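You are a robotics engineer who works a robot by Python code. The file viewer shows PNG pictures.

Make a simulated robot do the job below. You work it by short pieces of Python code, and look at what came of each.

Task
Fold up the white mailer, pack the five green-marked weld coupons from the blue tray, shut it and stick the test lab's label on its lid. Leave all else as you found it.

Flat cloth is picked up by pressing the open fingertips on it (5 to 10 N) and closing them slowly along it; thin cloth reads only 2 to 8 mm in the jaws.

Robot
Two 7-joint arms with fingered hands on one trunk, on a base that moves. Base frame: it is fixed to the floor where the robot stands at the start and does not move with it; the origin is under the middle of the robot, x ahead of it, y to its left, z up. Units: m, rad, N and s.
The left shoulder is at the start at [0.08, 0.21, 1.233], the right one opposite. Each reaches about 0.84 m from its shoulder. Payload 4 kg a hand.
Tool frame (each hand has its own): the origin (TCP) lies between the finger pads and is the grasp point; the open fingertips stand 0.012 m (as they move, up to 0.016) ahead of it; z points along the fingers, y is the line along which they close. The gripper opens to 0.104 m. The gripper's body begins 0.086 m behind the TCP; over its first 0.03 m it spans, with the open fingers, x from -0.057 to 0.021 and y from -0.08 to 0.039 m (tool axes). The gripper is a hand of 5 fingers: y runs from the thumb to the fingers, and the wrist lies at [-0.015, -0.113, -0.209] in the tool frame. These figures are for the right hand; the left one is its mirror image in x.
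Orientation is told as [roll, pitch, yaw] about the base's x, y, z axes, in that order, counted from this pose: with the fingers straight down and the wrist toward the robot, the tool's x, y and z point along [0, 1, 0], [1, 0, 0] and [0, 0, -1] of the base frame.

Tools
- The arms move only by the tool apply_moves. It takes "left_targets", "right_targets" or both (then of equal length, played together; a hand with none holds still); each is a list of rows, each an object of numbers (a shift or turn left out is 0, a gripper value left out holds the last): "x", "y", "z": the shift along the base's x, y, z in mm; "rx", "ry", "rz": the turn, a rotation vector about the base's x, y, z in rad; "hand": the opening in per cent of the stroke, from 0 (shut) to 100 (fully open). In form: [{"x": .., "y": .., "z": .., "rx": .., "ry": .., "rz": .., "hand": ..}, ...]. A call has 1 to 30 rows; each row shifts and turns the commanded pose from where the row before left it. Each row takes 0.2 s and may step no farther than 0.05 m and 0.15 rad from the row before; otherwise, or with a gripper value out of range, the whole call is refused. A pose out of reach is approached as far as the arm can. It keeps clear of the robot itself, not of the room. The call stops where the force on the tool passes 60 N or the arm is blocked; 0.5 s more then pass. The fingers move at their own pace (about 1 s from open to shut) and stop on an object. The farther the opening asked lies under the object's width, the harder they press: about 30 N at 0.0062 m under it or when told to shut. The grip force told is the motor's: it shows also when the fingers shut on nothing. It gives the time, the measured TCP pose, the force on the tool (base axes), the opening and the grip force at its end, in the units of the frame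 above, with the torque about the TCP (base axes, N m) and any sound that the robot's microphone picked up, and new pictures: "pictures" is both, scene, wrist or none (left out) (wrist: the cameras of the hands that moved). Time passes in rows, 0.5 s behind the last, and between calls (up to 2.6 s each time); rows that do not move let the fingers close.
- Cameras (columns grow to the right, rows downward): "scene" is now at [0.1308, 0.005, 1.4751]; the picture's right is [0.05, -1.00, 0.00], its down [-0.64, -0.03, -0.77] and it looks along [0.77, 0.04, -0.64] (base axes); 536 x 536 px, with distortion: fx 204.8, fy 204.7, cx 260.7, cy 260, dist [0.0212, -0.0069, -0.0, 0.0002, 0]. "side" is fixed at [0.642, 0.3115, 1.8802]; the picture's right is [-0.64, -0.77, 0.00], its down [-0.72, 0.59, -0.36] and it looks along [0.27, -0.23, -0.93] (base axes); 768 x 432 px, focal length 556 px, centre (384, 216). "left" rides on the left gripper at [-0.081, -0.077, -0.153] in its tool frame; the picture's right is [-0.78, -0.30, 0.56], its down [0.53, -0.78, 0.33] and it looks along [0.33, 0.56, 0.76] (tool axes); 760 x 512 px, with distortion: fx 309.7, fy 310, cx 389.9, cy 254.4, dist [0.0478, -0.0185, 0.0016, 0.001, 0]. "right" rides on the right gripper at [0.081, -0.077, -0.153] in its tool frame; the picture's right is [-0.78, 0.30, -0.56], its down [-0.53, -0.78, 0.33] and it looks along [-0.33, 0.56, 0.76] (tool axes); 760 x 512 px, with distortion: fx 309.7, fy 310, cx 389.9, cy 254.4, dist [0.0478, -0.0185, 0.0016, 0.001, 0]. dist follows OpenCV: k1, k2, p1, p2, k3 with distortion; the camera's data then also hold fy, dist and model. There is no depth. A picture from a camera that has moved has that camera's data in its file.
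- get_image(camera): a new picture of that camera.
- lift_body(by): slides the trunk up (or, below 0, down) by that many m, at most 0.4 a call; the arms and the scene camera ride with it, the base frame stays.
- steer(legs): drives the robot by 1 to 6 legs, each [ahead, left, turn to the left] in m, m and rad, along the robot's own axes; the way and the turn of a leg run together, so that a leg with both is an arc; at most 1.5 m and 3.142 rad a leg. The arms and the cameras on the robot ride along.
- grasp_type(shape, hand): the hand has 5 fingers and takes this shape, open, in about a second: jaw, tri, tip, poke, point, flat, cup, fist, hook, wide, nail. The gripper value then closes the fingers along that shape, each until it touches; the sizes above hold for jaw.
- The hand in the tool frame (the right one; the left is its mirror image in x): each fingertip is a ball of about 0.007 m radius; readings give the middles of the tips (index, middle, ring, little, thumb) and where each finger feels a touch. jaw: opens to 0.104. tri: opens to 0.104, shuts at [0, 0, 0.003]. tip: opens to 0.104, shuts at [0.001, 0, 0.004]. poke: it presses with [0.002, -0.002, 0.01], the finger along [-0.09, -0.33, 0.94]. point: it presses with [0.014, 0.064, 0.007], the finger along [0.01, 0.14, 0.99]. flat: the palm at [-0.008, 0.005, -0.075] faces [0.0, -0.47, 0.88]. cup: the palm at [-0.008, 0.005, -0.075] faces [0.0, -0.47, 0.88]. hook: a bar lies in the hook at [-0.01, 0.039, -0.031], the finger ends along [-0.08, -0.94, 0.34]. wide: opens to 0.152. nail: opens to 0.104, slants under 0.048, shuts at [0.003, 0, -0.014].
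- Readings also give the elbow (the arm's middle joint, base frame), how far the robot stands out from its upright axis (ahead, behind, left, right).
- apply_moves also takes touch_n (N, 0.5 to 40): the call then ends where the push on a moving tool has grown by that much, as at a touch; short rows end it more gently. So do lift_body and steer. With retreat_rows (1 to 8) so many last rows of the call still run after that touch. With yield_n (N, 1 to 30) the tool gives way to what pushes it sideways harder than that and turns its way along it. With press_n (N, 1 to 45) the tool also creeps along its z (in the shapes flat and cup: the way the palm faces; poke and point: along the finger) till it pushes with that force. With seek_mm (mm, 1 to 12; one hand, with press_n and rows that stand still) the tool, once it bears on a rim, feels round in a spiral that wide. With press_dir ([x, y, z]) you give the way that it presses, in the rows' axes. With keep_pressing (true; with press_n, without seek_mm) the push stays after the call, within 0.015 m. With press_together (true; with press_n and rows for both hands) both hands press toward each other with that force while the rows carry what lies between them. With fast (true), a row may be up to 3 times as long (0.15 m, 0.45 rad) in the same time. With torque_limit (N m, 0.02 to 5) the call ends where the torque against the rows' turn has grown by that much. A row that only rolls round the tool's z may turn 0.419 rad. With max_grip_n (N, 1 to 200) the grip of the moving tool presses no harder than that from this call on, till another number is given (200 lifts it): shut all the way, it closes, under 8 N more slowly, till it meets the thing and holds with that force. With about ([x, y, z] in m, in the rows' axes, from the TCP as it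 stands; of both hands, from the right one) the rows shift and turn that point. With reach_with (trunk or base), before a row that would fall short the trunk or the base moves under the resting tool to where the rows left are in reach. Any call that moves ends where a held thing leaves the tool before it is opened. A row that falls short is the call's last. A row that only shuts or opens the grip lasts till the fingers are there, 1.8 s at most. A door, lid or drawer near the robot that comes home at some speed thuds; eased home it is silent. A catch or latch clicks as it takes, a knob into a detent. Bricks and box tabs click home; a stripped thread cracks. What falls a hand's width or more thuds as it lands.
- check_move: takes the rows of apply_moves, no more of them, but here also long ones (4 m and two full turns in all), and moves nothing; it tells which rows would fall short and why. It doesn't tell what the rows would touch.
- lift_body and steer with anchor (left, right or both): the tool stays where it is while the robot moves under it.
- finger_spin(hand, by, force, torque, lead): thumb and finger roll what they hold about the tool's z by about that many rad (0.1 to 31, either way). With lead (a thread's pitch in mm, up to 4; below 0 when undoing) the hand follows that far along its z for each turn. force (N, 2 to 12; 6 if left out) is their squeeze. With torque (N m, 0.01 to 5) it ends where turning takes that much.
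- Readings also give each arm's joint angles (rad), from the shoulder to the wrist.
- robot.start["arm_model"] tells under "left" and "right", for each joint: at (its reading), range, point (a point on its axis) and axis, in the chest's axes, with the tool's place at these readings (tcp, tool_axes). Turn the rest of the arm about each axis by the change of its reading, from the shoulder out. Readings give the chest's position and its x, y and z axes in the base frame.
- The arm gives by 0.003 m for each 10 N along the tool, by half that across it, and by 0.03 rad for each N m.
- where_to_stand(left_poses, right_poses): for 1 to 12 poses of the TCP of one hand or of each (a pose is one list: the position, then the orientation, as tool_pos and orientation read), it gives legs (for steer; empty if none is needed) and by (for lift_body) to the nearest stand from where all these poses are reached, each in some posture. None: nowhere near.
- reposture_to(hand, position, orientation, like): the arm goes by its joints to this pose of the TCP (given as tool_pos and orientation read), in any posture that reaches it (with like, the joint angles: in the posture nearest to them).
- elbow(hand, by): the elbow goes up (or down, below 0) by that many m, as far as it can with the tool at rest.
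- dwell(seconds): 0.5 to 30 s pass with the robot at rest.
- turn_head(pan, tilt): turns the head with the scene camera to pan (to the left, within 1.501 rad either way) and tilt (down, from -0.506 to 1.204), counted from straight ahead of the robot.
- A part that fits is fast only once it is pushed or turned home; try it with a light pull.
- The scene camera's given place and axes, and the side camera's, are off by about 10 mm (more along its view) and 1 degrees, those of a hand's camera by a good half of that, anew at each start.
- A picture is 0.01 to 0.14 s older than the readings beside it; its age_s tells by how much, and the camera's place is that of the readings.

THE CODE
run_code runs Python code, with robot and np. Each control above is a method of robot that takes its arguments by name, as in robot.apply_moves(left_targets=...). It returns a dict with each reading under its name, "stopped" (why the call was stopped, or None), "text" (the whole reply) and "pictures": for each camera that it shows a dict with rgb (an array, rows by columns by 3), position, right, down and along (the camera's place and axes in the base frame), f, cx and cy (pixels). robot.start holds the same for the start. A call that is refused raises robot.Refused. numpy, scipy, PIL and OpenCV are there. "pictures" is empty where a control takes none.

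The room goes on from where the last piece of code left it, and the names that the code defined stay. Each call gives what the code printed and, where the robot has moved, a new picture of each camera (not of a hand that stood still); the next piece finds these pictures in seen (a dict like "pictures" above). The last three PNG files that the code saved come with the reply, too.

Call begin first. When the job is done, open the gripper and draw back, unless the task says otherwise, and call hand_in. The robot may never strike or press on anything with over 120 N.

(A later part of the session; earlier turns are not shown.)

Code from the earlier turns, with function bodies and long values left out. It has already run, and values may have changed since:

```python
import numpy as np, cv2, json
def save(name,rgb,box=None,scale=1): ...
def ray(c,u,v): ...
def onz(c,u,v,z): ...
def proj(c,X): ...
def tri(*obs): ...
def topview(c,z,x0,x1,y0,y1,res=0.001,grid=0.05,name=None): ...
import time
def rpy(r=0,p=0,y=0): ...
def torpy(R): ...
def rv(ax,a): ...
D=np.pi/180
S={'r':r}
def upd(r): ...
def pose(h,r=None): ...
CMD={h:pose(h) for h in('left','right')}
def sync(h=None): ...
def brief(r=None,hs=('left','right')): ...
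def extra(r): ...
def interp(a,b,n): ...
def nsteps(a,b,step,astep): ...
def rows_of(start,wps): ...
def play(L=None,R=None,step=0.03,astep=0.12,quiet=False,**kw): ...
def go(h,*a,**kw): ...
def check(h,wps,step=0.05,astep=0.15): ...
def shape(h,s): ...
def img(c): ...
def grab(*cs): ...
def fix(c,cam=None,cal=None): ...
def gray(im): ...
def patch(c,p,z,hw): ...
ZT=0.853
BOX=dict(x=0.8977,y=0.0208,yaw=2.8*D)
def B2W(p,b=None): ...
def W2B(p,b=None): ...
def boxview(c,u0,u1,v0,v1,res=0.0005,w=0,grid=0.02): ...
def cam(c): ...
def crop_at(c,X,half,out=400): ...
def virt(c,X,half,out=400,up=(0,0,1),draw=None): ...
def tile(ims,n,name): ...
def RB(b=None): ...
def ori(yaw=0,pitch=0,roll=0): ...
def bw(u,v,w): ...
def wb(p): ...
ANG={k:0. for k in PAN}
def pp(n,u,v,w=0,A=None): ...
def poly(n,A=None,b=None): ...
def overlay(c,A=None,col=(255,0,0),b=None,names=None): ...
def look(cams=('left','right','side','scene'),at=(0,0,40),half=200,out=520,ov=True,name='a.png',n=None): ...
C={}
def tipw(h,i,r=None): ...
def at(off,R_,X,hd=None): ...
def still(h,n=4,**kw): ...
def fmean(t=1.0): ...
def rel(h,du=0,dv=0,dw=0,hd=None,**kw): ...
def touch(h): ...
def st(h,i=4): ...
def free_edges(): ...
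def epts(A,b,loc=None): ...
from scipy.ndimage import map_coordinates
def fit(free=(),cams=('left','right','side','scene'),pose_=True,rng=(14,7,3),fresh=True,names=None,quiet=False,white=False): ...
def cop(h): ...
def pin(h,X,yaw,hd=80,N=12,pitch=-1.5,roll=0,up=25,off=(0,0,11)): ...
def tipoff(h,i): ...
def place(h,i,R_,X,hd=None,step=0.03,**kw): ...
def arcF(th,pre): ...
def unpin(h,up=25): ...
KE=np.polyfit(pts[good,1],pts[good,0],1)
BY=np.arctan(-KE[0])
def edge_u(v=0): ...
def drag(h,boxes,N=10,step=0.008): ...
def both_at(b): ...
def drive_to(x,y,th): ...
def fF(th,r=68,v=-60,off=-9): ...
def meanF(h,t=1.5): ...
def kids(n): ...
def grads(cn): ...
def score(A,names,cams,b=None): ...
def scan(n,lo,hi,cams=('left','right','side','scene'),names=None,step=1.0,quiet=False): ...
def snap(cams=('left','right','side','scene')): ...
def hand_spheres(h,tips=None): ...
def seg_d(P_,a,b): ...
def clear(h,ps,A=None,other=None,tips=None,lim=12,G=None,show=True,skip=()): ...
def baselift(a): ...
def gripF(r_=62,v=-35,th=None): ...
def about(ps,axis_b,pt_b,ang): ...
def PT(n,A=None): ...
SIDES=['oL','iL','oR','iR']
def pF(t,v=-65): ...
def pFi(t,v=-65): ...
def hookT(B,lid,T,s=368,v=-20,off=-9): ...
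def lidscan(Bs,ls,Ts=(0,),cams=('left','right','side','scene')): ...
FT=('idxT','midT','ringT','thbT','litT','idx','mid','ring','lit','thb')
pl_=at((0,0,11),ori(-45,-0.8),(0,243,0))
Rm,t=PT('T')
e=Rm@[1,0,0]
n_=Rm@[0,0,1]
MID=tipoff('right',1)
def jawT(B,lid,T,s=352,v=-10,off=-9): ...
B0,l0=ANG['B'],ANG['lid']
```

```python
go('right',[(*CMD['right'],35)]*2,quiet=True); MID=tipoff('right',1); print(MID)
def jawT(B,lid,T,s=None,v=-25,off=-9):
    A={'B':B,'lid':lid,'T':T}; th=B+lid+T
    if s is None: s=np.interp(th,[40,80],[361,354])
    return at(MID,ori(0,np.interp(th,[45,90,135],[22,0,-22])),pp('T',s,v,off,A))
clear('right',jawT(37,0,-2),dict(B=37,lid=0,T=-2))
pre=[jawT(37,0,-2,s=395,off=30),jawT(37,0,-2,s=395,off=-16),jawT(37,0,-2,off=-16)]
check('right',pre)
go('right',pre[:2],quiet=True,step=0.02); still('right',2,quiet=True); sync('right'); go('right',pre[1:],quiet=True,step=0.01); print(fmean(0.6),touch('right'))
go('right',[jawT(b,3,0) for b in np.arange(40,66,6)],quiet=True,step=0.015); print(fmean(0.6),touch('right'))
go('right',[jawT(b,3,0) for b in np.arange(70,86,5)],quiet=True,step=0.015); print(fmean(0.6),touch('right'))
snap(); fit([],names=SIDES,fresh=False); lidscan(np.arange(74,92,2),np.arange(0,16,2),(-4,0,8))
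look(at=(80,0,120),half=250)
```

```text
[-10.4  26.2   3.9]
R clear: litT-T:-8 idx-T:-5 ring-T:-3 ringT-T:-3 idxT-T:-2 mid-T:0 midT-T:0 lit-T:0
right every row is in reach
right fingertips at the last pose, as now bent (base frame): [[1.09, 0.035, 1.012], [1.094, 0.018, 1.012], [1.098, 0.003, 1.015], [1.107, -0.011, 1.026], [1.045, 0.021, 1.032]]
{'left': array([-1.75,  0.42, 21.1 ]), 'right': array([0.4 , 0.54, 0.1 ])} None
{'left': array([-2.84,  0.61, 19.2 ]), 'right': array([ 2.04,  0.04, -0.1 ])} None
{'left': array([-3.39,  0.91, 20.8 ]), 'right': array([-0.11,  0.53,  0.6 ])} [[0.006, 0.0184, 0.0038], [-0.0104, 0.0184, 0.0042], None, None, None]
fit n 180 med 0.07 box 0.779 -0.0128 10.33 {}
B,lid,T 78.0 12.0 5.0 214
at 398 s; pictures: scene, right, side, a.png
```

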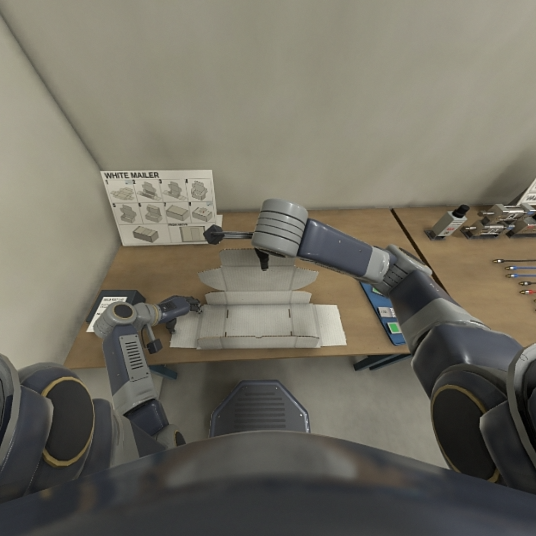

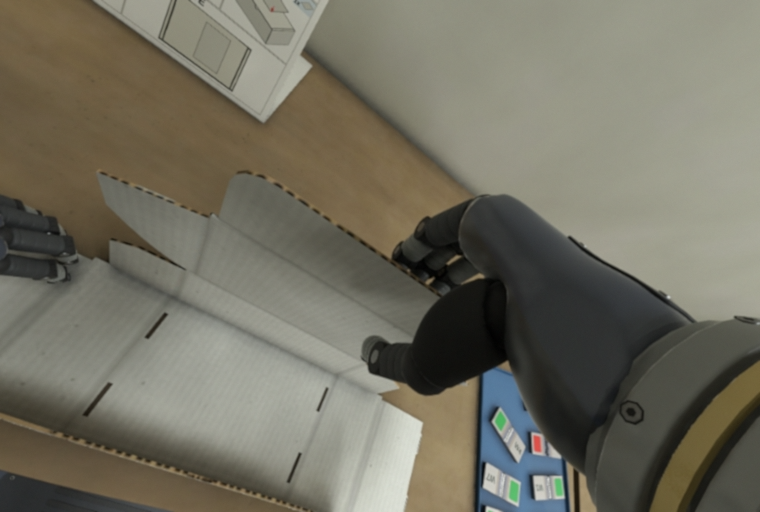

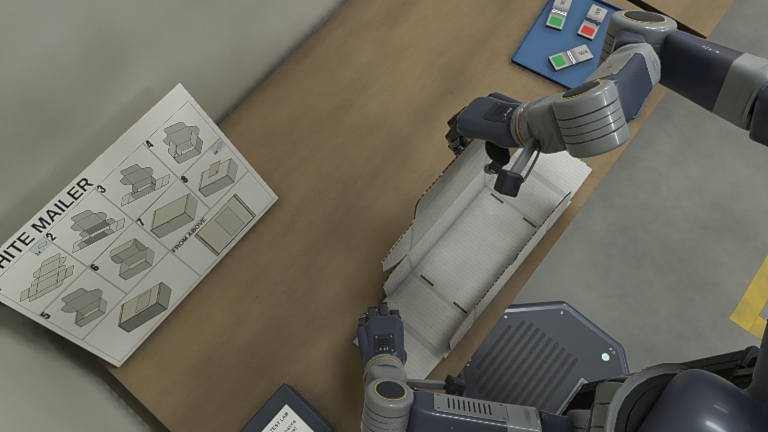

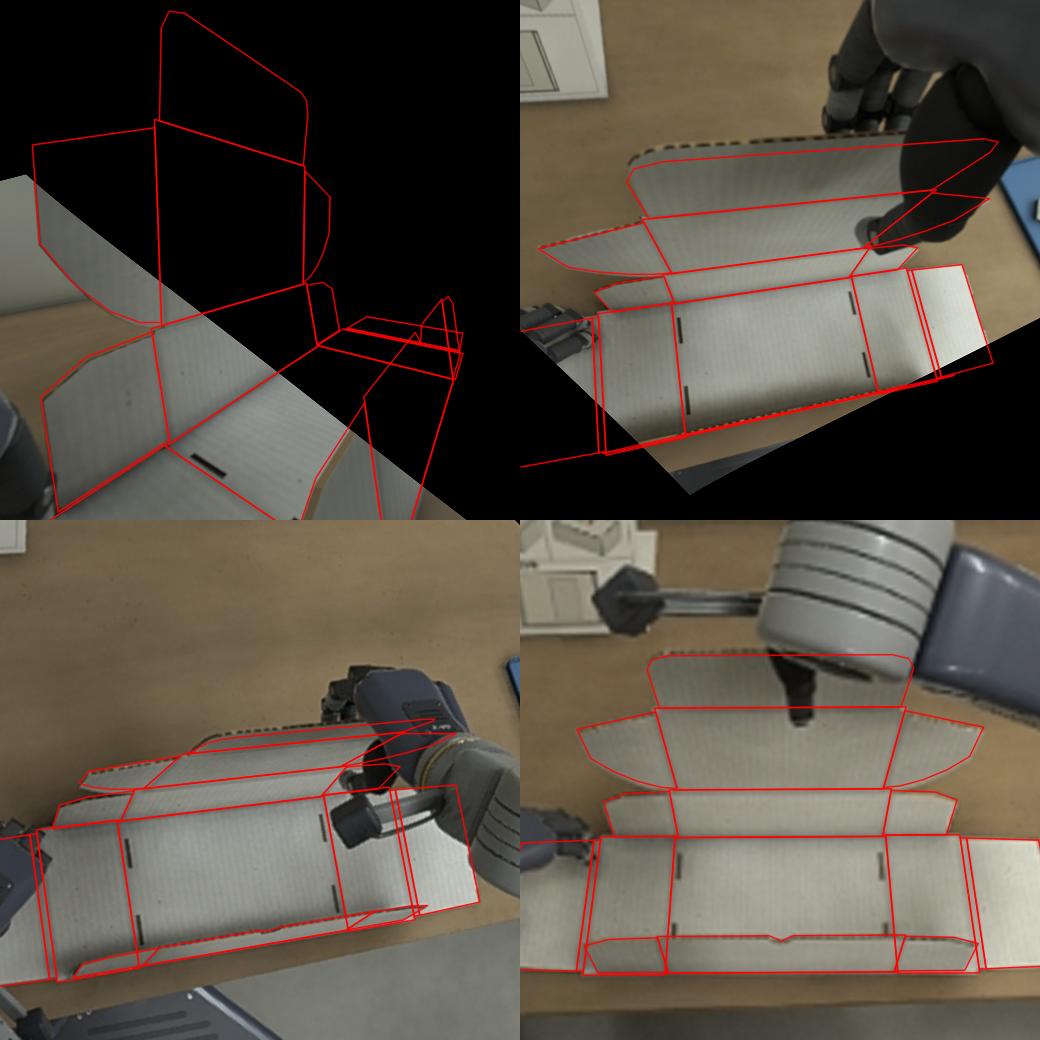

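```python
ANG['T']=0
r=upd(robot.steer(legs=[[-0.17,0.0,0.0]],anchor='both')); sync(); brief(); print(r['robot x, y, heading'],r['right_joint angles'],r['left_joint angles'])
still('left',4,press_n=20,keep_pressing=True,quiet=True)
fit([],names=SIDES)
wps=[jawT(b,12,0) for b in np.arange(82,113,6)]
check('right',wps+[jawT(120,12,0),jawT(128,12,0)])
go('right',wps,quiet=True,step=0.015); print(fmean(0.6),touch('right'))
snap(); fit([],names=SIDES,fresh=False); lidscan(np.arange(100,120,2),np.arange(4,26,2),(-4,0,8))
look(at=(30,0,120),half=250)
```

```text
L p [0.7497 0.2303 0.864 ] o [  0.1  -0.7 -35.4] F [-3.8, -0.7, 17.5] w 0.0848 g 0.1
R p [ 0.8521 -0.0137  1.1364] o [-0.1  1.1 10. ] F [0.2, -0.1, -0.2] w 0.0381 g 0.0
  | left_still pressing with: 20
  | left_touch: [-, [0.009, 0.0501, 0.0115], -, -, [-0.0033, -0.0548, 0.0106]]
  | right_touch: [-, [-0.0106, 0.0181, 0.0036], -, -, -]
[0.2767, -0.1048, 0.178] [0.159, 1.236, -1.086, 1.386, 0.585, -1.604, 0.937] [0.321, 0.394, 0.028, 1.183, 0.599, -1.318, -1.22]
fit n 191 med 0.19 box 0.7787 -0.0129 10.34 {}
right every row is in reach
right fingertips at the last pose, as now bent (base frame): [[0.661, -0.043, 1.051], [0.665, -0.06, 1.05], [0.666, -0.076, 1.053], [0.666, -0.091, 1.066], [0.614, -0.058, 1.032]]
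{'left': array([-3.37, -0.1 , 19.6 ]), 'right': array([0.92, 0.04, 0.  ])} [[0.0055, 0.0192, 0.0065], None, None, None, None]
fit n 203 med 0.5 box 0.7786 -0.0129 10.06 {}
B,lid,T 116.0 6.0 3.0 182
at 407 s; pictures: scene, right, side, a.png
```

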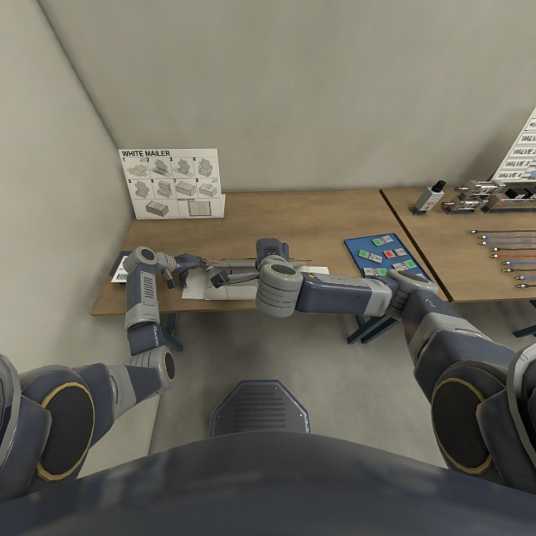

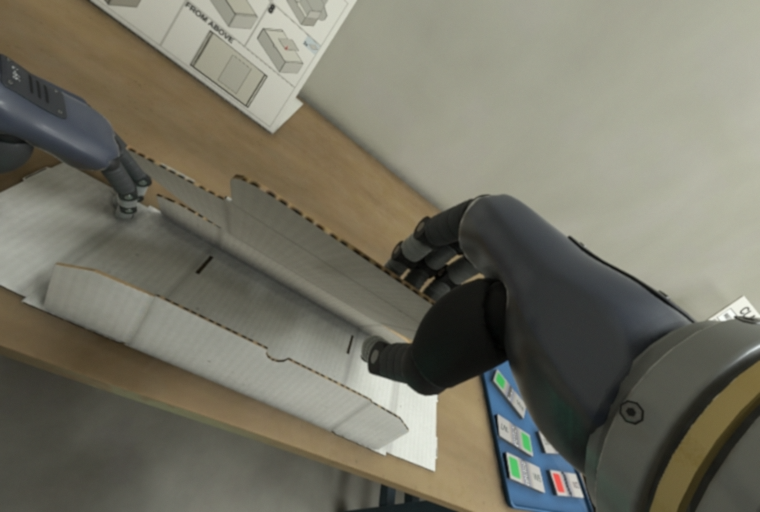

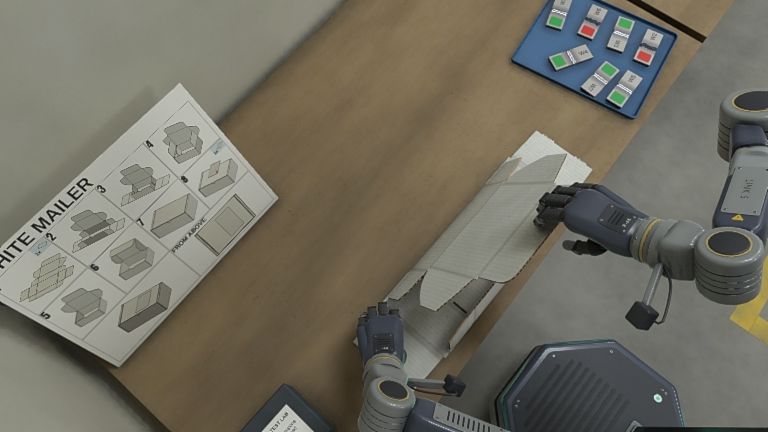

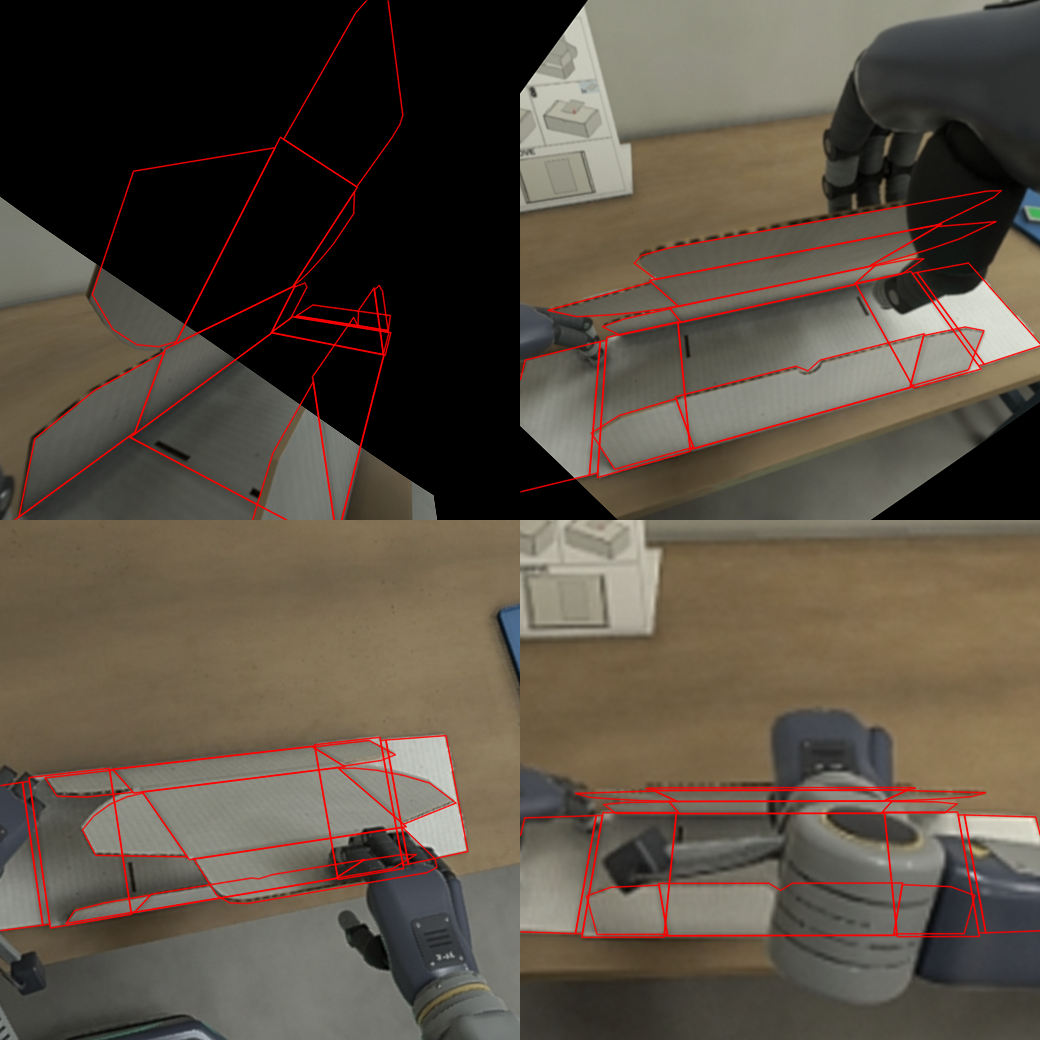

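```python
go('right',[jawT(b,6,1) for b in (120,123,126)],quiet=True,step=0.015); print(fmean(3),touch('right'))
snap(); lidscan(np.arange(118,134,1),np.arange(2,14,2),(-4,0,8))
go('right',[jawT(b,3,0) for b in np.arange(120,83,-6)],quiet=True,step=0.02); print(fmean(1),touch('right'))
go('right',jawT(86,3,0,s=420),quiet=True)
snap(); lidscan(np.arange(80,106,1),np.arange(-2,10,2),(-4,0,8))
look(at=(30,0,120),half=250)
```

```text
{'left': array([-3.27, -0.13, 19.9 ]), 'right': array([ 1.42, -0.56, -0.3 ])} [[0.0072, 0.0183, 0.0066], None, None, None, None]
B,lid,T 125.0 6.0 4.0 235
{'left': array([-2.97,  0.43, 19.4 ]), 'right': array([ 0.26, -0.25,  0.2 ])} None
B,lid,T 93.0 0.0 1.0 255
at 417 s; pictures: scene, right, side, a.png
```

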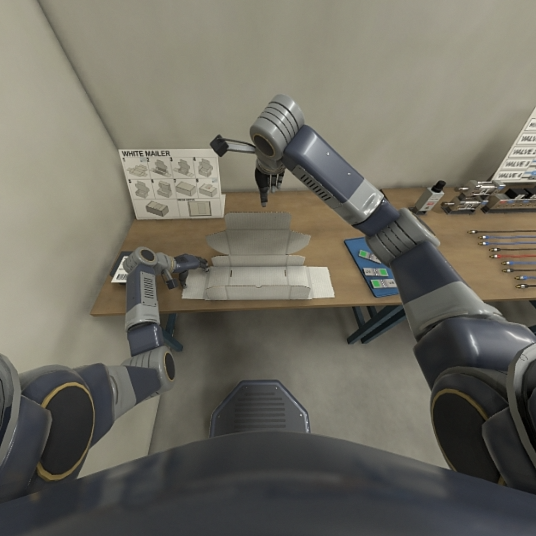

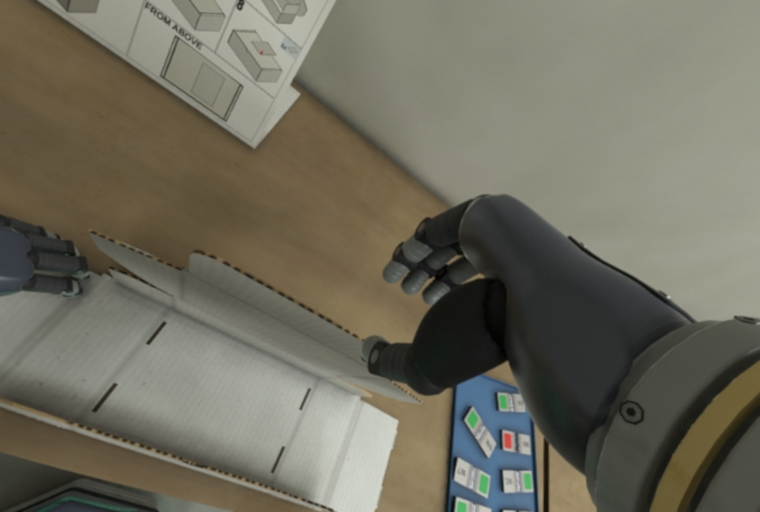

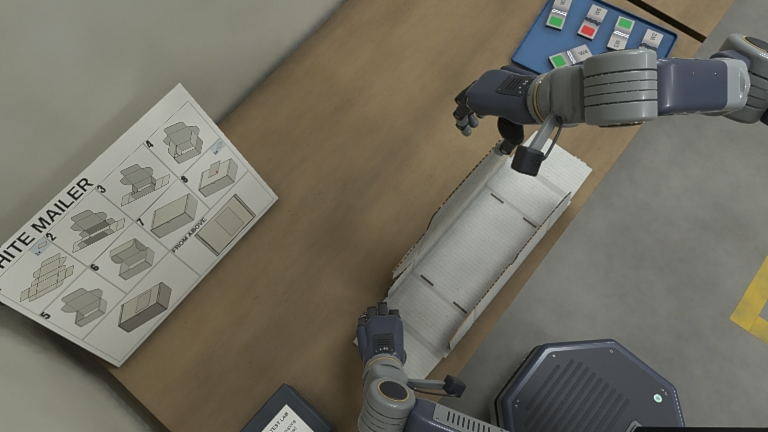

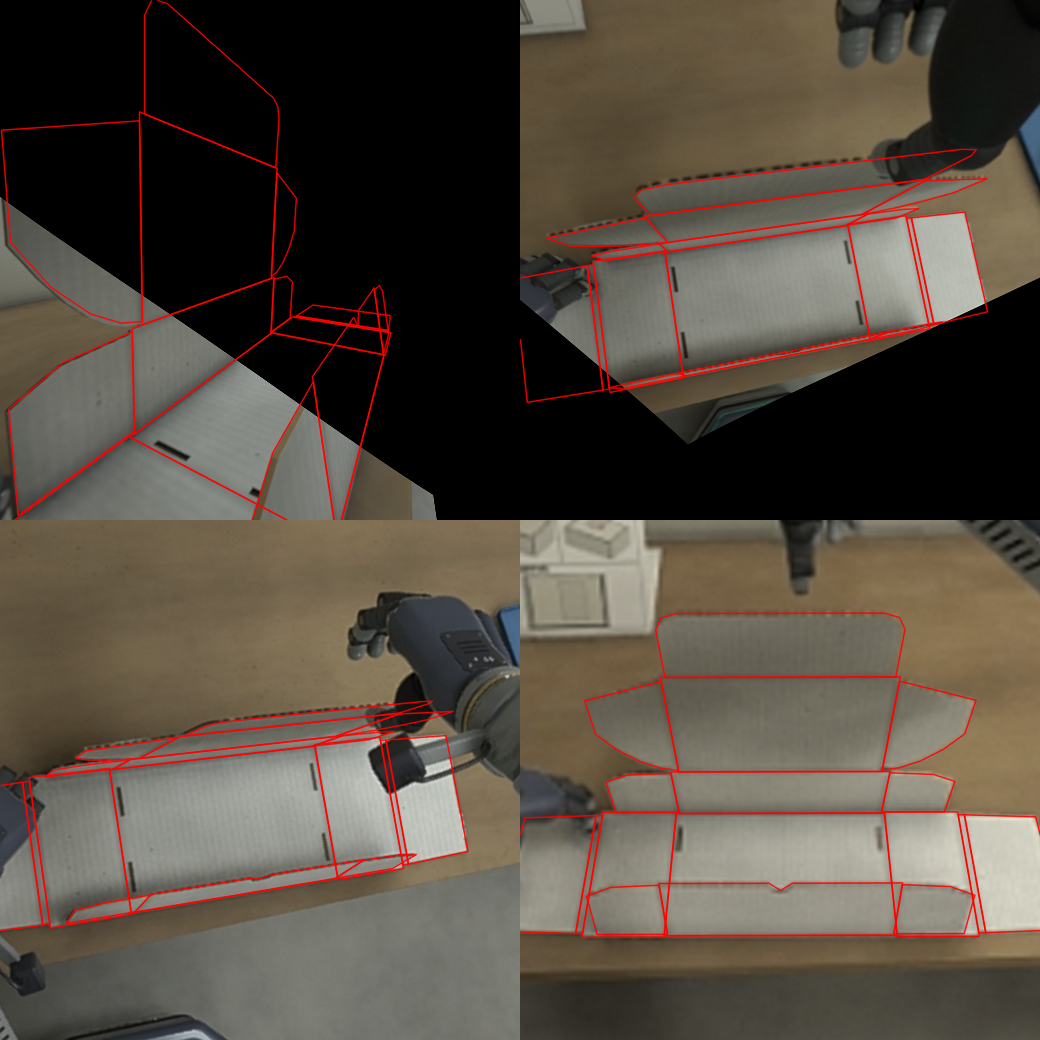

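```python
THB=tipoff('right',4); print(THB)
def thbT(B,lid=0,s=358,v=-25,off=8):
    th=B+lid
    return at(THB,ori(0,np.interp(th,[45,90,135],[15,0,-22])),pp('T',s,v,off,{'B':B,'lid':lid,'T':0}))
check('right',[thbT(96,s=420),thbT(96),thbT(80,-3),thbT(66,-4)])
go('right',[thbT(96,s=420),thbT(96)],quiet=True); sync('right')
def pushback(to):
    go('right',[thbT(b,-4) for b in np.linspace(96,to,7)],quiet=True,step=0.02); print(fmean(1),touch('right'))
    snap(); lidscan(np.arange(to-8,to+9,2),np.arange(-12,4,2),(-6,0,6))
    go('right',[thbT(b,0) for b in np.linspace(to,94,6)],quiet=True,step=0.025)
    snap(); lidscan(np.arange(80,98,1),np.arange(-6,6,1),(-4,0,4)); print(touch('right'))
pushback(70)
```

```text
[ -0.3 -26.3   3. ]
right right hand would fall short: row 4 (row 4: joint 4 at its end (1 is at the shoulder); short by 0.003 m and 0.0 rad; no clear posture reaches the last pose from here; it does with the base 0.1 m ahead and 0.0 to the left; it does with the tool turned by [0.209, -0.157, -0.035] rad about the base axes; with reach_with the robot looks for a place from which the rows are in reach)
right fingertips at the last pose, as now bent (base frame): [[1.024, 0.012, 1.099], [1.028, -0.004, 1.099], [1.032, -0.02, 1.102], [1.038, -0.034, 1.115], [0.976, -0.002, 1.109]]
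{'left': array([-3.52,  0.22, 20.3 ]), 'right': array([ 0.08, -0.12,  0.6 ])} None
B,lid,T 70.0 -4.0 1.0 289
B,lid,T 87.0 0.0 1.0 263
None
at 424 s; pictures: scene, right, side
```

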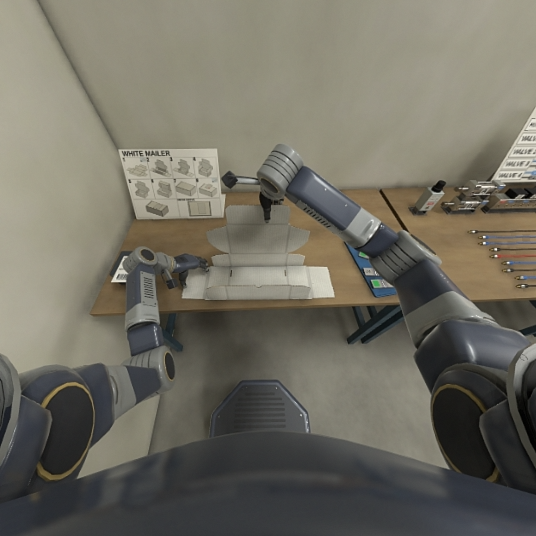

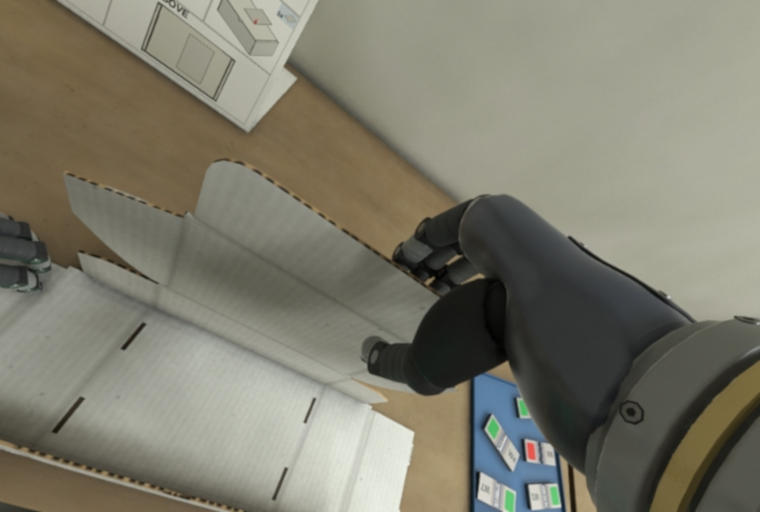

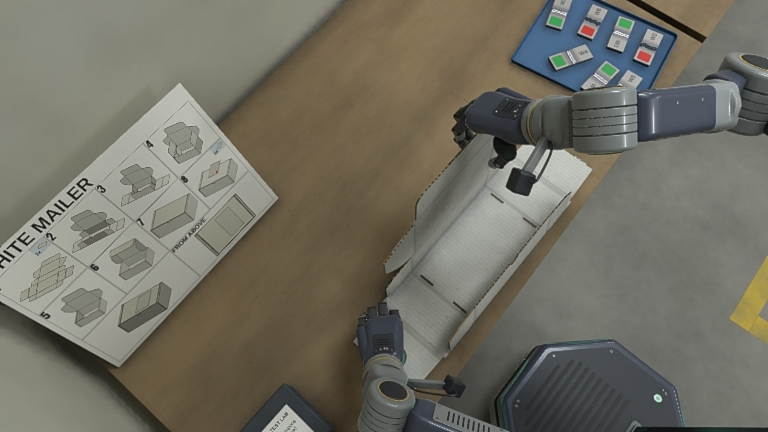

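```python
go('right',thbT(91,s=420),quiet=True)
snap(); lidscan(np.arange(78,98,1),np.arange(-6,6,1),(-4,0,4))
def jF(t,v=40,r=62,off=8,tip=None): return at(MID if tip is None else tip,ori(0,np.interp(t,[60,105],[-20,0])),fF(t,r=r,v=v,off=off))
scan('F',85,110)
for t in(104,85,66): clear('right',jF(t),{'F':t},other=pose('left'),lim=15)
go('right',[at(MID,ori(0,-10),(-30,-20,330)),jF(104,r=150)],quiet=True); go('right',jF(104),quiet=True); sync('right')
def pullF(to):
    go('right',[jF(t) for t in np.linspace(104,to,6)],quiet=True,step=0.012); print(fmean(1),touch('right'))
    snap(); scan('F',to-8,to+10)
    go('right',[jF(t) for t in np.linspace(to,106,5)],quiet=True,step=0.02)
    snap(); fit([],names=SIDES,fresh=False); scan('F',78,104); print(touch('right'))
pullF(68); print(S['r']['right_elbow'])
```

```text
B,lid,T 88.0 -1.0 0.0 284
scan F [(99.0, 158), (91.0, 118)]
R clear: litT-F:-2 ringT-F:-1 lit-F:-1 idxT-F:0 midT-F:0 idx-F:2 ring-F:3 mid-F:6
R clear: idxT-F:0 midT-F:0 ringT-F:0 litT-F:1 lit-F:3 idx-F:4 ring-F:7 mid-F:9
R clear: idxT-F:0 midT-F:0 ringT-F:0 litT-F:4 lit-F:6 idx-F:7 ring-F:10 mid-F:11
{'left': array([-1.88,  0.84, 20.  ]), 'right': array([ 2.51, -0.75,  0.7 ])} [[0.0053, 0.0188, 0.0052], [-0.0111, 0.0192, 0.0038], None, None, None]
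scan F [(69.0, 176)]
fit n 175 med 0.38 box 0.7785 -0.0113 9.96 {}
scan F [(84.0, 136), (91.0, 125)]
None
[0.5973, -0.3104, 1.1204]
at 434 s; pictures: scene, right, side
```

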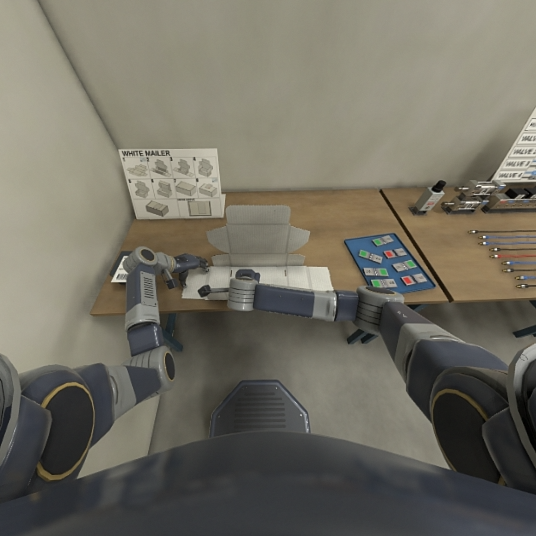

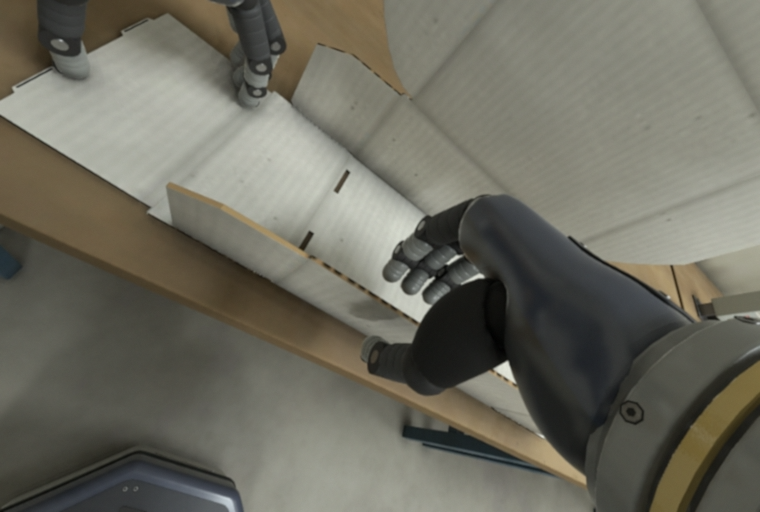

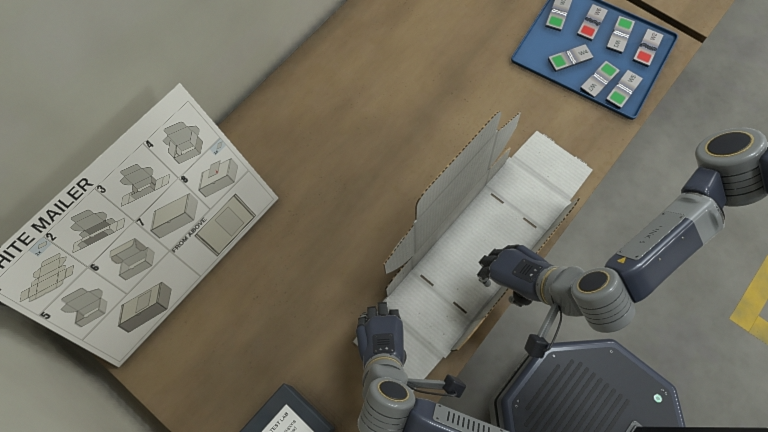

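```python
unpin('left',60)
g=at((0,-3,0),ori(0,ANG['F']-90),fF(ANG['F'],r=60,v=40,off=-1))
go('right',g,quiet=True); go('right',[(*CMD['right'],0)]*2,max_grip_n=15,quiet=True)
def carry(h,b,step=0.008,**kw):
    p,R_=CMD[h]; pl=W2B(p); Rl=RB().T@R_
    go(h,(B2W(pl,b),RB(b)@Rl),step=step,astep=0.02,**kw); BOX.update(b)
def box_at_edge(eu,y):
    e=np.array([np.polyval(KE,y),y]); c=e-eu/1000*np.array([np.cos(BY),np.sin(BY)]); return dict(x=c[0],y=c[1],yaw=BY)
carry('right',box_at_edge(-47,-0.035))
go('right',[(*CMD['right'],40)]*2,quiet=True); rel('right',-10,0,70,quiet=True); rel('right',0,-160,10,quiet=True)
fit([],names=SIDES,rng=(20,10,5,3)); scan('F',75,100); lidscan(np.arange(78,98,1),np.arange(-6,6,1),(-4,0,4)); print(edge_u(-250),edge_u(250),wb([*S['r']['robot x, y, heading'][:2],ZT]))
look(at=(0,0,60),half=300)
```

```text
R p [ 0.6371 -0.0005  0.9114] o [ 0.1 -5.8 11.6] F [1.6, 0.2, 0.3] w 0.0 g 14.7
  | right_touch: [[0.0054, -0.0002, 0.0036], [-0.0108, -0.0022, 0.0036], [-0.0266, -0.004, -0.0001], -, [-0.0004, -0.0045, 0.0023]]
  | right joints allow a turn about the tool's z of: [0.873, -1.571]
fit n 121 med 0.87 box 0.7384 -0.0354 9.01 {}
scan F [(76.0, 102)]
B,lid,T 95.0 1.0 0.0 139
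-47.59196992601056 -72.2904525698446 [-466.7494    3.686     0.    ]
at 446 s; pictures: scene, right, left, side, a.png
```

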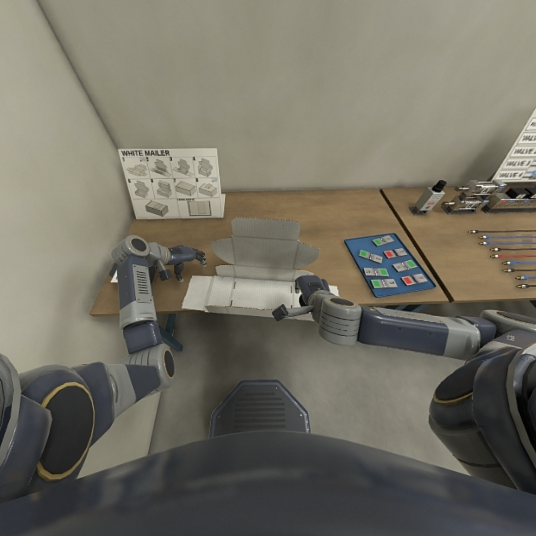

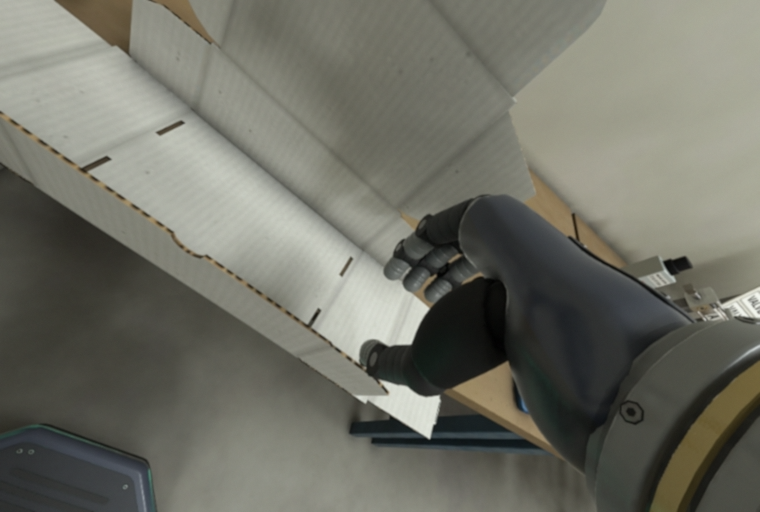

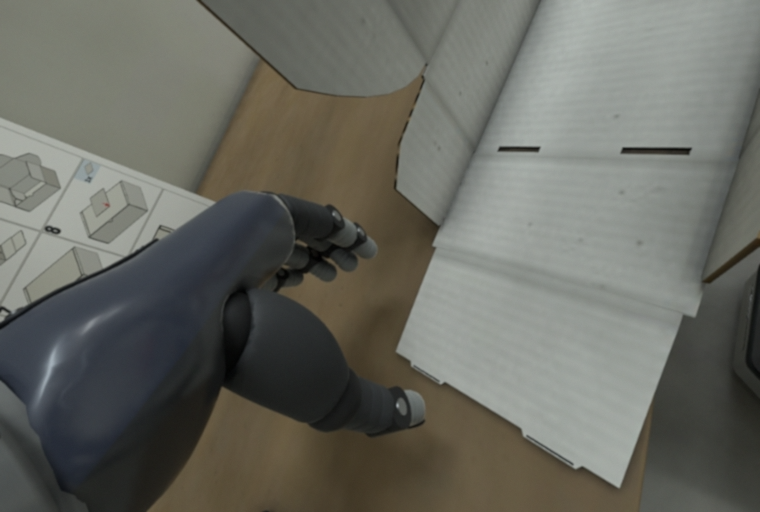

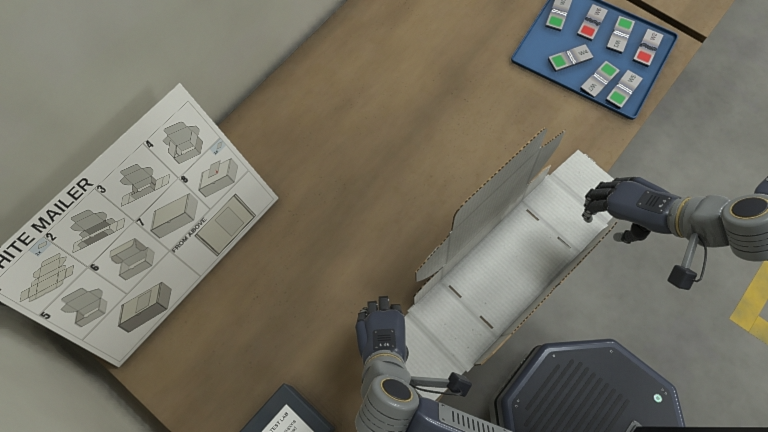

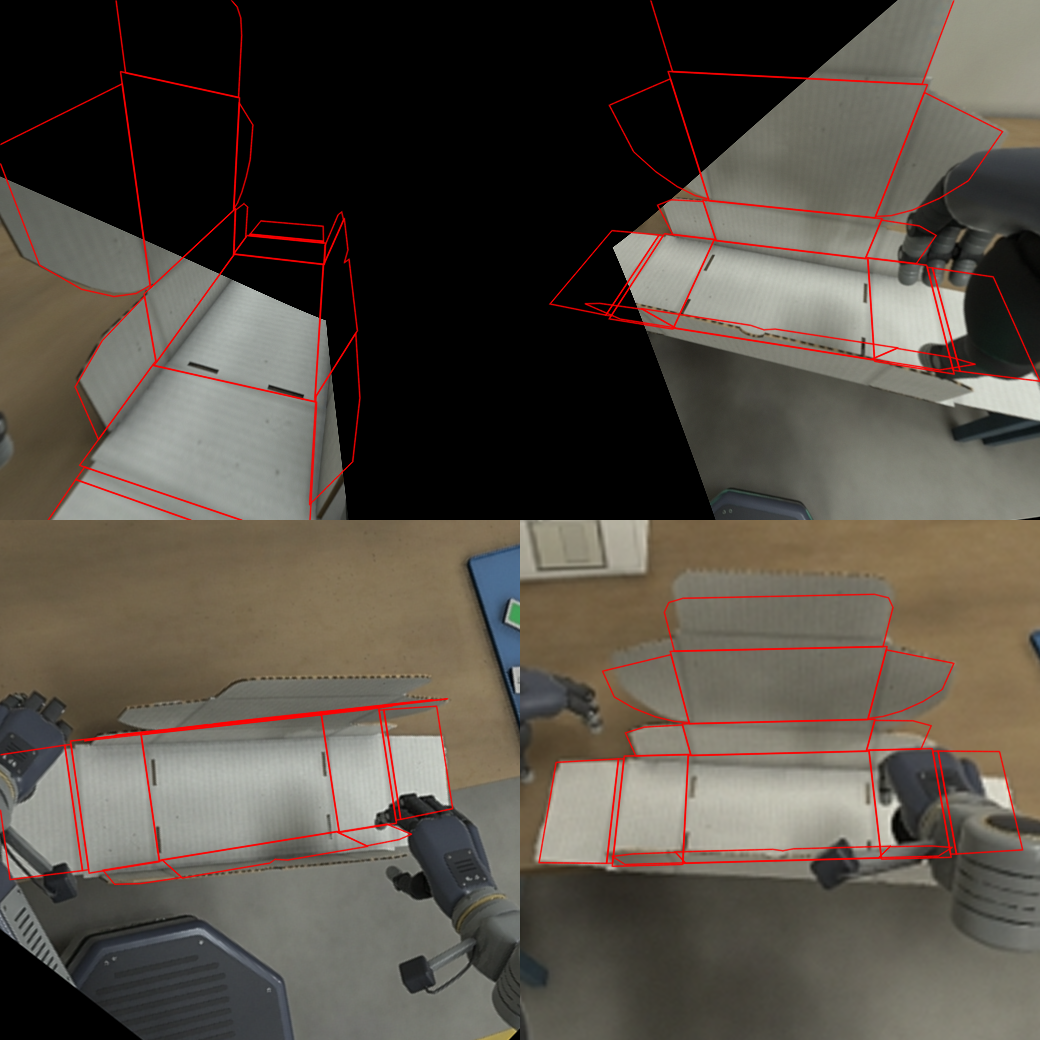

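```python
SL=np.array([(u*su,110*sv,0) for su in(1,-1) for sv in(1,-1) for u in (28,34,40,46,52)],float)
SLE=np.array([(u*su,110*sv,0) for su in(1,-1) for sv in(1,-1) for u in (20,60)],float)
def slotscore(b,cams):
    tot=0
    for cn in cams:
        c=C[cn]; g=c['rgb'][...,2]
        def smp(P_):
            X=B2W(P_/1000,b); uv=proj(c,X); d=X-c['position']
            return map_coordinates(g,[uv[:,1],uv[:,0]],order=1,output=np.float32)*(d@c['along']/np.linalg.norm(d,axis=1)>0.5)
        a=smp(SL); l=np.minimum(smp(SL+[0,5,0]),smp(SL-[0,5,0])); e=smp(SLE).reshape(4,2).min(1)
        s=np.clip((l-a)/(l+10),0,0.5).reshape(4,5).mean(1)*(l.reshape(4,5).mean(1)>70)*np.clip(e/(l.reshape(4,5).mean(1)+1),0,1)**2
        tot+=s.sum()
    return tot*60
from scipy.optimize import minimize
def locate(names,cams=('left','right','side','scene'),R_=24,Y=8,fresh=True,n=300):
    if fresh: snap(cams)
    mk=lambda x:dict(x=x[0]/1000,y=x[1]/1000,yaw=x[2]*D)
    f=lambda x:-(score(ANG,names,cams,mk(x))+slotscore(mk(x),cams))
    x0=np.array([BOX['x']*1000,BOX['y']*1000,BOX['yaw']/D]); cand=[x0]
    if R_:
        G=[x0+[a,b_,c_] for a in np.arange(-R_,R_+1,4) for b_ in np.arange(-R_,R_+1,2) for c_ in np.arange(-Y,Y+.1,1.5)]
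        sc_=[slotscore(mk(x),[c for c in cams if c in('side','left','right')]) for x in G]; cand+=[G[i] for i in np.argsort(sc_)[::-1][:5]]
    best=min((minimize(f,x,method='Nelder-Mead',options=dict(initial_simplex=np.array([x,x+[3,0,0],x+[0,2,0],x+[0,0,0.8]]),xatol=0.1,fatol=0.2,maxfev=90)) for x in cand),key=lambda s:s.fun)
    BOX.update(mk(best.x)); print('locate',np.round(best.x,2),int(-best.fun),'slots',int(slotscore(BOX,cams)))
ANG.update(F=86,B=88,lid=-1,T=0); BOX.update(x=0.722,y=-0.035,yaw=5*D)
t0=time.time(); locate(SIDES,R_=16,Y=4); print(time.time()-t0)
scan('F',75,100); lidscan(np.arange(78,98,1),np.arange(-6,6,2),(-4,0,4)); print(edge_u(-250),edge_u(250))
look(('side','scene'),at=(0,0,60),half=300)
```

```text
locate [719.88 -35.95   4.74] 549 slots 290
20.730804920196533
scan F [(83.0, 180), (94.0, 133)]
B,lid,T 89.0 -2.0 -1.0 220
-10.878569045255134 -73.06956280601247
at 446 s; pictures: a.png
```

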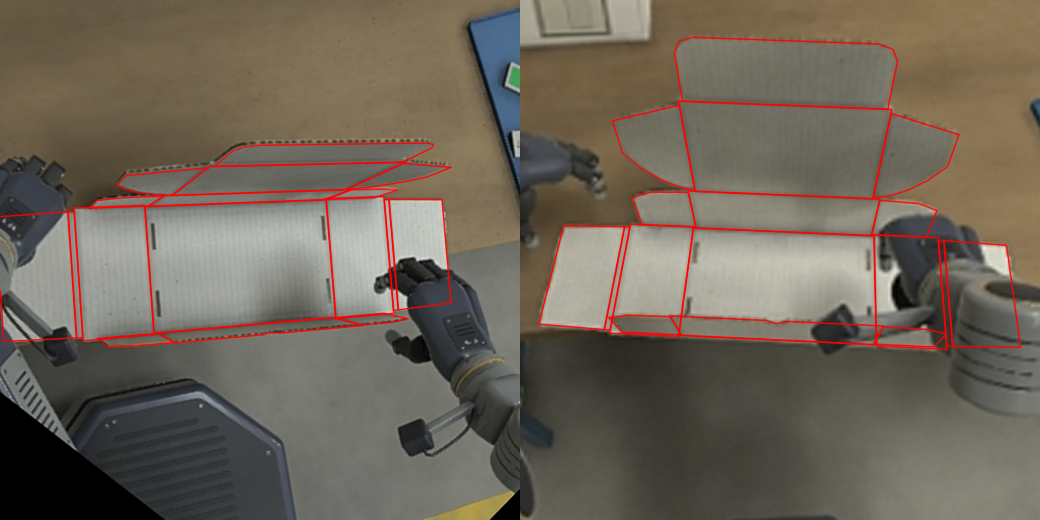

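```python
go('left',[at((0,0,11),ori(-60,-0.8),(-8,240,130),80),at((0,0,11),ori(-85,-0.8),(-8,60,125),80)],quiet=True)
clear('left',at((0,0,11),ori(-85,-0.8),(-8,60,0)),lim=20,skip=FT)
pin('left',(-8,60),-85,N=20,pitch=-0.6,up=30)
shape('right','tip'); go('right',[(*CMD['right'],4)]*2,quiet=True); sync('right'); BK={'right':tipoff('right',0)}; print(S['r']['right_fingertips'])
locate(SIDES,R_=0)
def earpose(n,phi,off=-9,h_=40,r_=None,yaw=None,pitch=-45):
    s=1 if n[2]=='L' else -1; hand='left' if s>0 else 'right'; fb=-1 if n[1]=='F' else 1
    if r_ is None: r_=np.interp(phi,[0,125],[58,54])
    if yaw is None: yaw=np.interp(phi,[0,125],[15,95]) if fb<0 else np.interp(phi,[0,40,90,125],[100,90,65,55])
    return at(BK[hand],ori(-s*yaw,pitch),pp(n,fb*(74.5+h_),s*(113.5+r_),off,{n:phi}))
for n in('eBR','eFR'):
    for ph in(0,30,60,90,110,128): print(n,ph,end=' '); clear('right',earpose(n,ph),{n:ph,'eBR':ph if n=='eBR' else 90},other=pose('left'),lim=14)
    check('right',[earpose(n,ph) for ph in(0,30,60,90,110,128)])
```

```text
L clear: wrist-wL:18
pin left [-9.6 60.1 10.7] [-3.2, -0.2, 20.5] cop -5 [False, True, False, False, True] [0.038, 0.354, -0.213, 1.239, 0.724, -1.482, -1.44]
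[[0.0008, 0.0095, 0.0042], [-0.0085, -0.0038, -0.0463], [-0.0256, -0.0069, -0.0552], [-0.037, -0.0077, -0.0628], [-0.0009, -0.0103, 0.0026]]
locate [719.25 -36.77   4.78] 461 slots 212
eBR 0 R clear: idx-eBR:-2 idxT-eBR:0 thbT-eBR:4
eBR 30 R clear: idxT-eBR:-1 idx-eBR:0 thbT-eBR:9
eBR 60 R clear: idxT-eBR:0 idx-eBR:2 thbT-eBR:12
eBR 90 R clear: idxT-eBR:0 idx-eBR:3 thbT-eBR:14
eBR 110 R clear: idxT-eBR:-1 idx-eBR:4 mid-eBR:13
eBR 128 R clear: idxT-eBR:0 idx-eBR:4 mid-eBR:11
right right hand would fall short: row 1 (row 1: joint 4 at its end (1 is at the shoulder); short by 0.019 m and 0.157 rad; another posture of the arm reaches the last pose; with reach_with the robot looks for a place from which the rows are in reach)
right fingertips at the last pose, as now bent (base frame): [[0.755, -0.122, 0.893], [0.74, -0.165, 0.919], [0.75, -0.181, 0.923], [0.758, -0.192, 0.927], [0.748, -0.135, 0.88]]
eFR 0 R clear: idxT-eFR:0 idx-eFR:2 mid-eFR:12
eFR 30 R clear: idxT-eFR:-1 idx-eFR:2 mid-eFR:14
eFR 60 R clear: idxT-eFR:-1 idx-eFR:3
eFR 90 R clear: idxT-eFR:-1 idx-eFR:3
eFR 110 R clear: idxT-eFR:-1 idx-eFR:3 thbT-eFR:13
eFR 128 R clear: idxT-eFR:0 idx-eFR:3 ring-eBR:7 lit-eBR:10 thbT-eFR:12
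right right hand would fall short: row 1, 2, 3, 4, 5, 6 (row 1: joint 3 at its end (1 is at the shoulder); short by 0.085 m and 0.471 rad; another posture of the arm reaches the last pose; with reach_with the robot looks for a place from which the rows are in reach)
right fingertips at the last pose, as now bent (base frame): [[0.697, -0.127, 0.897], [0.713, -0.17, 0.924], [0.731, -0.175, 0.928], [0.744, -0.178, 0.932], [0.7, -0.141, 0.884]]
at 458 s; pictures: scene, right, left, side
```

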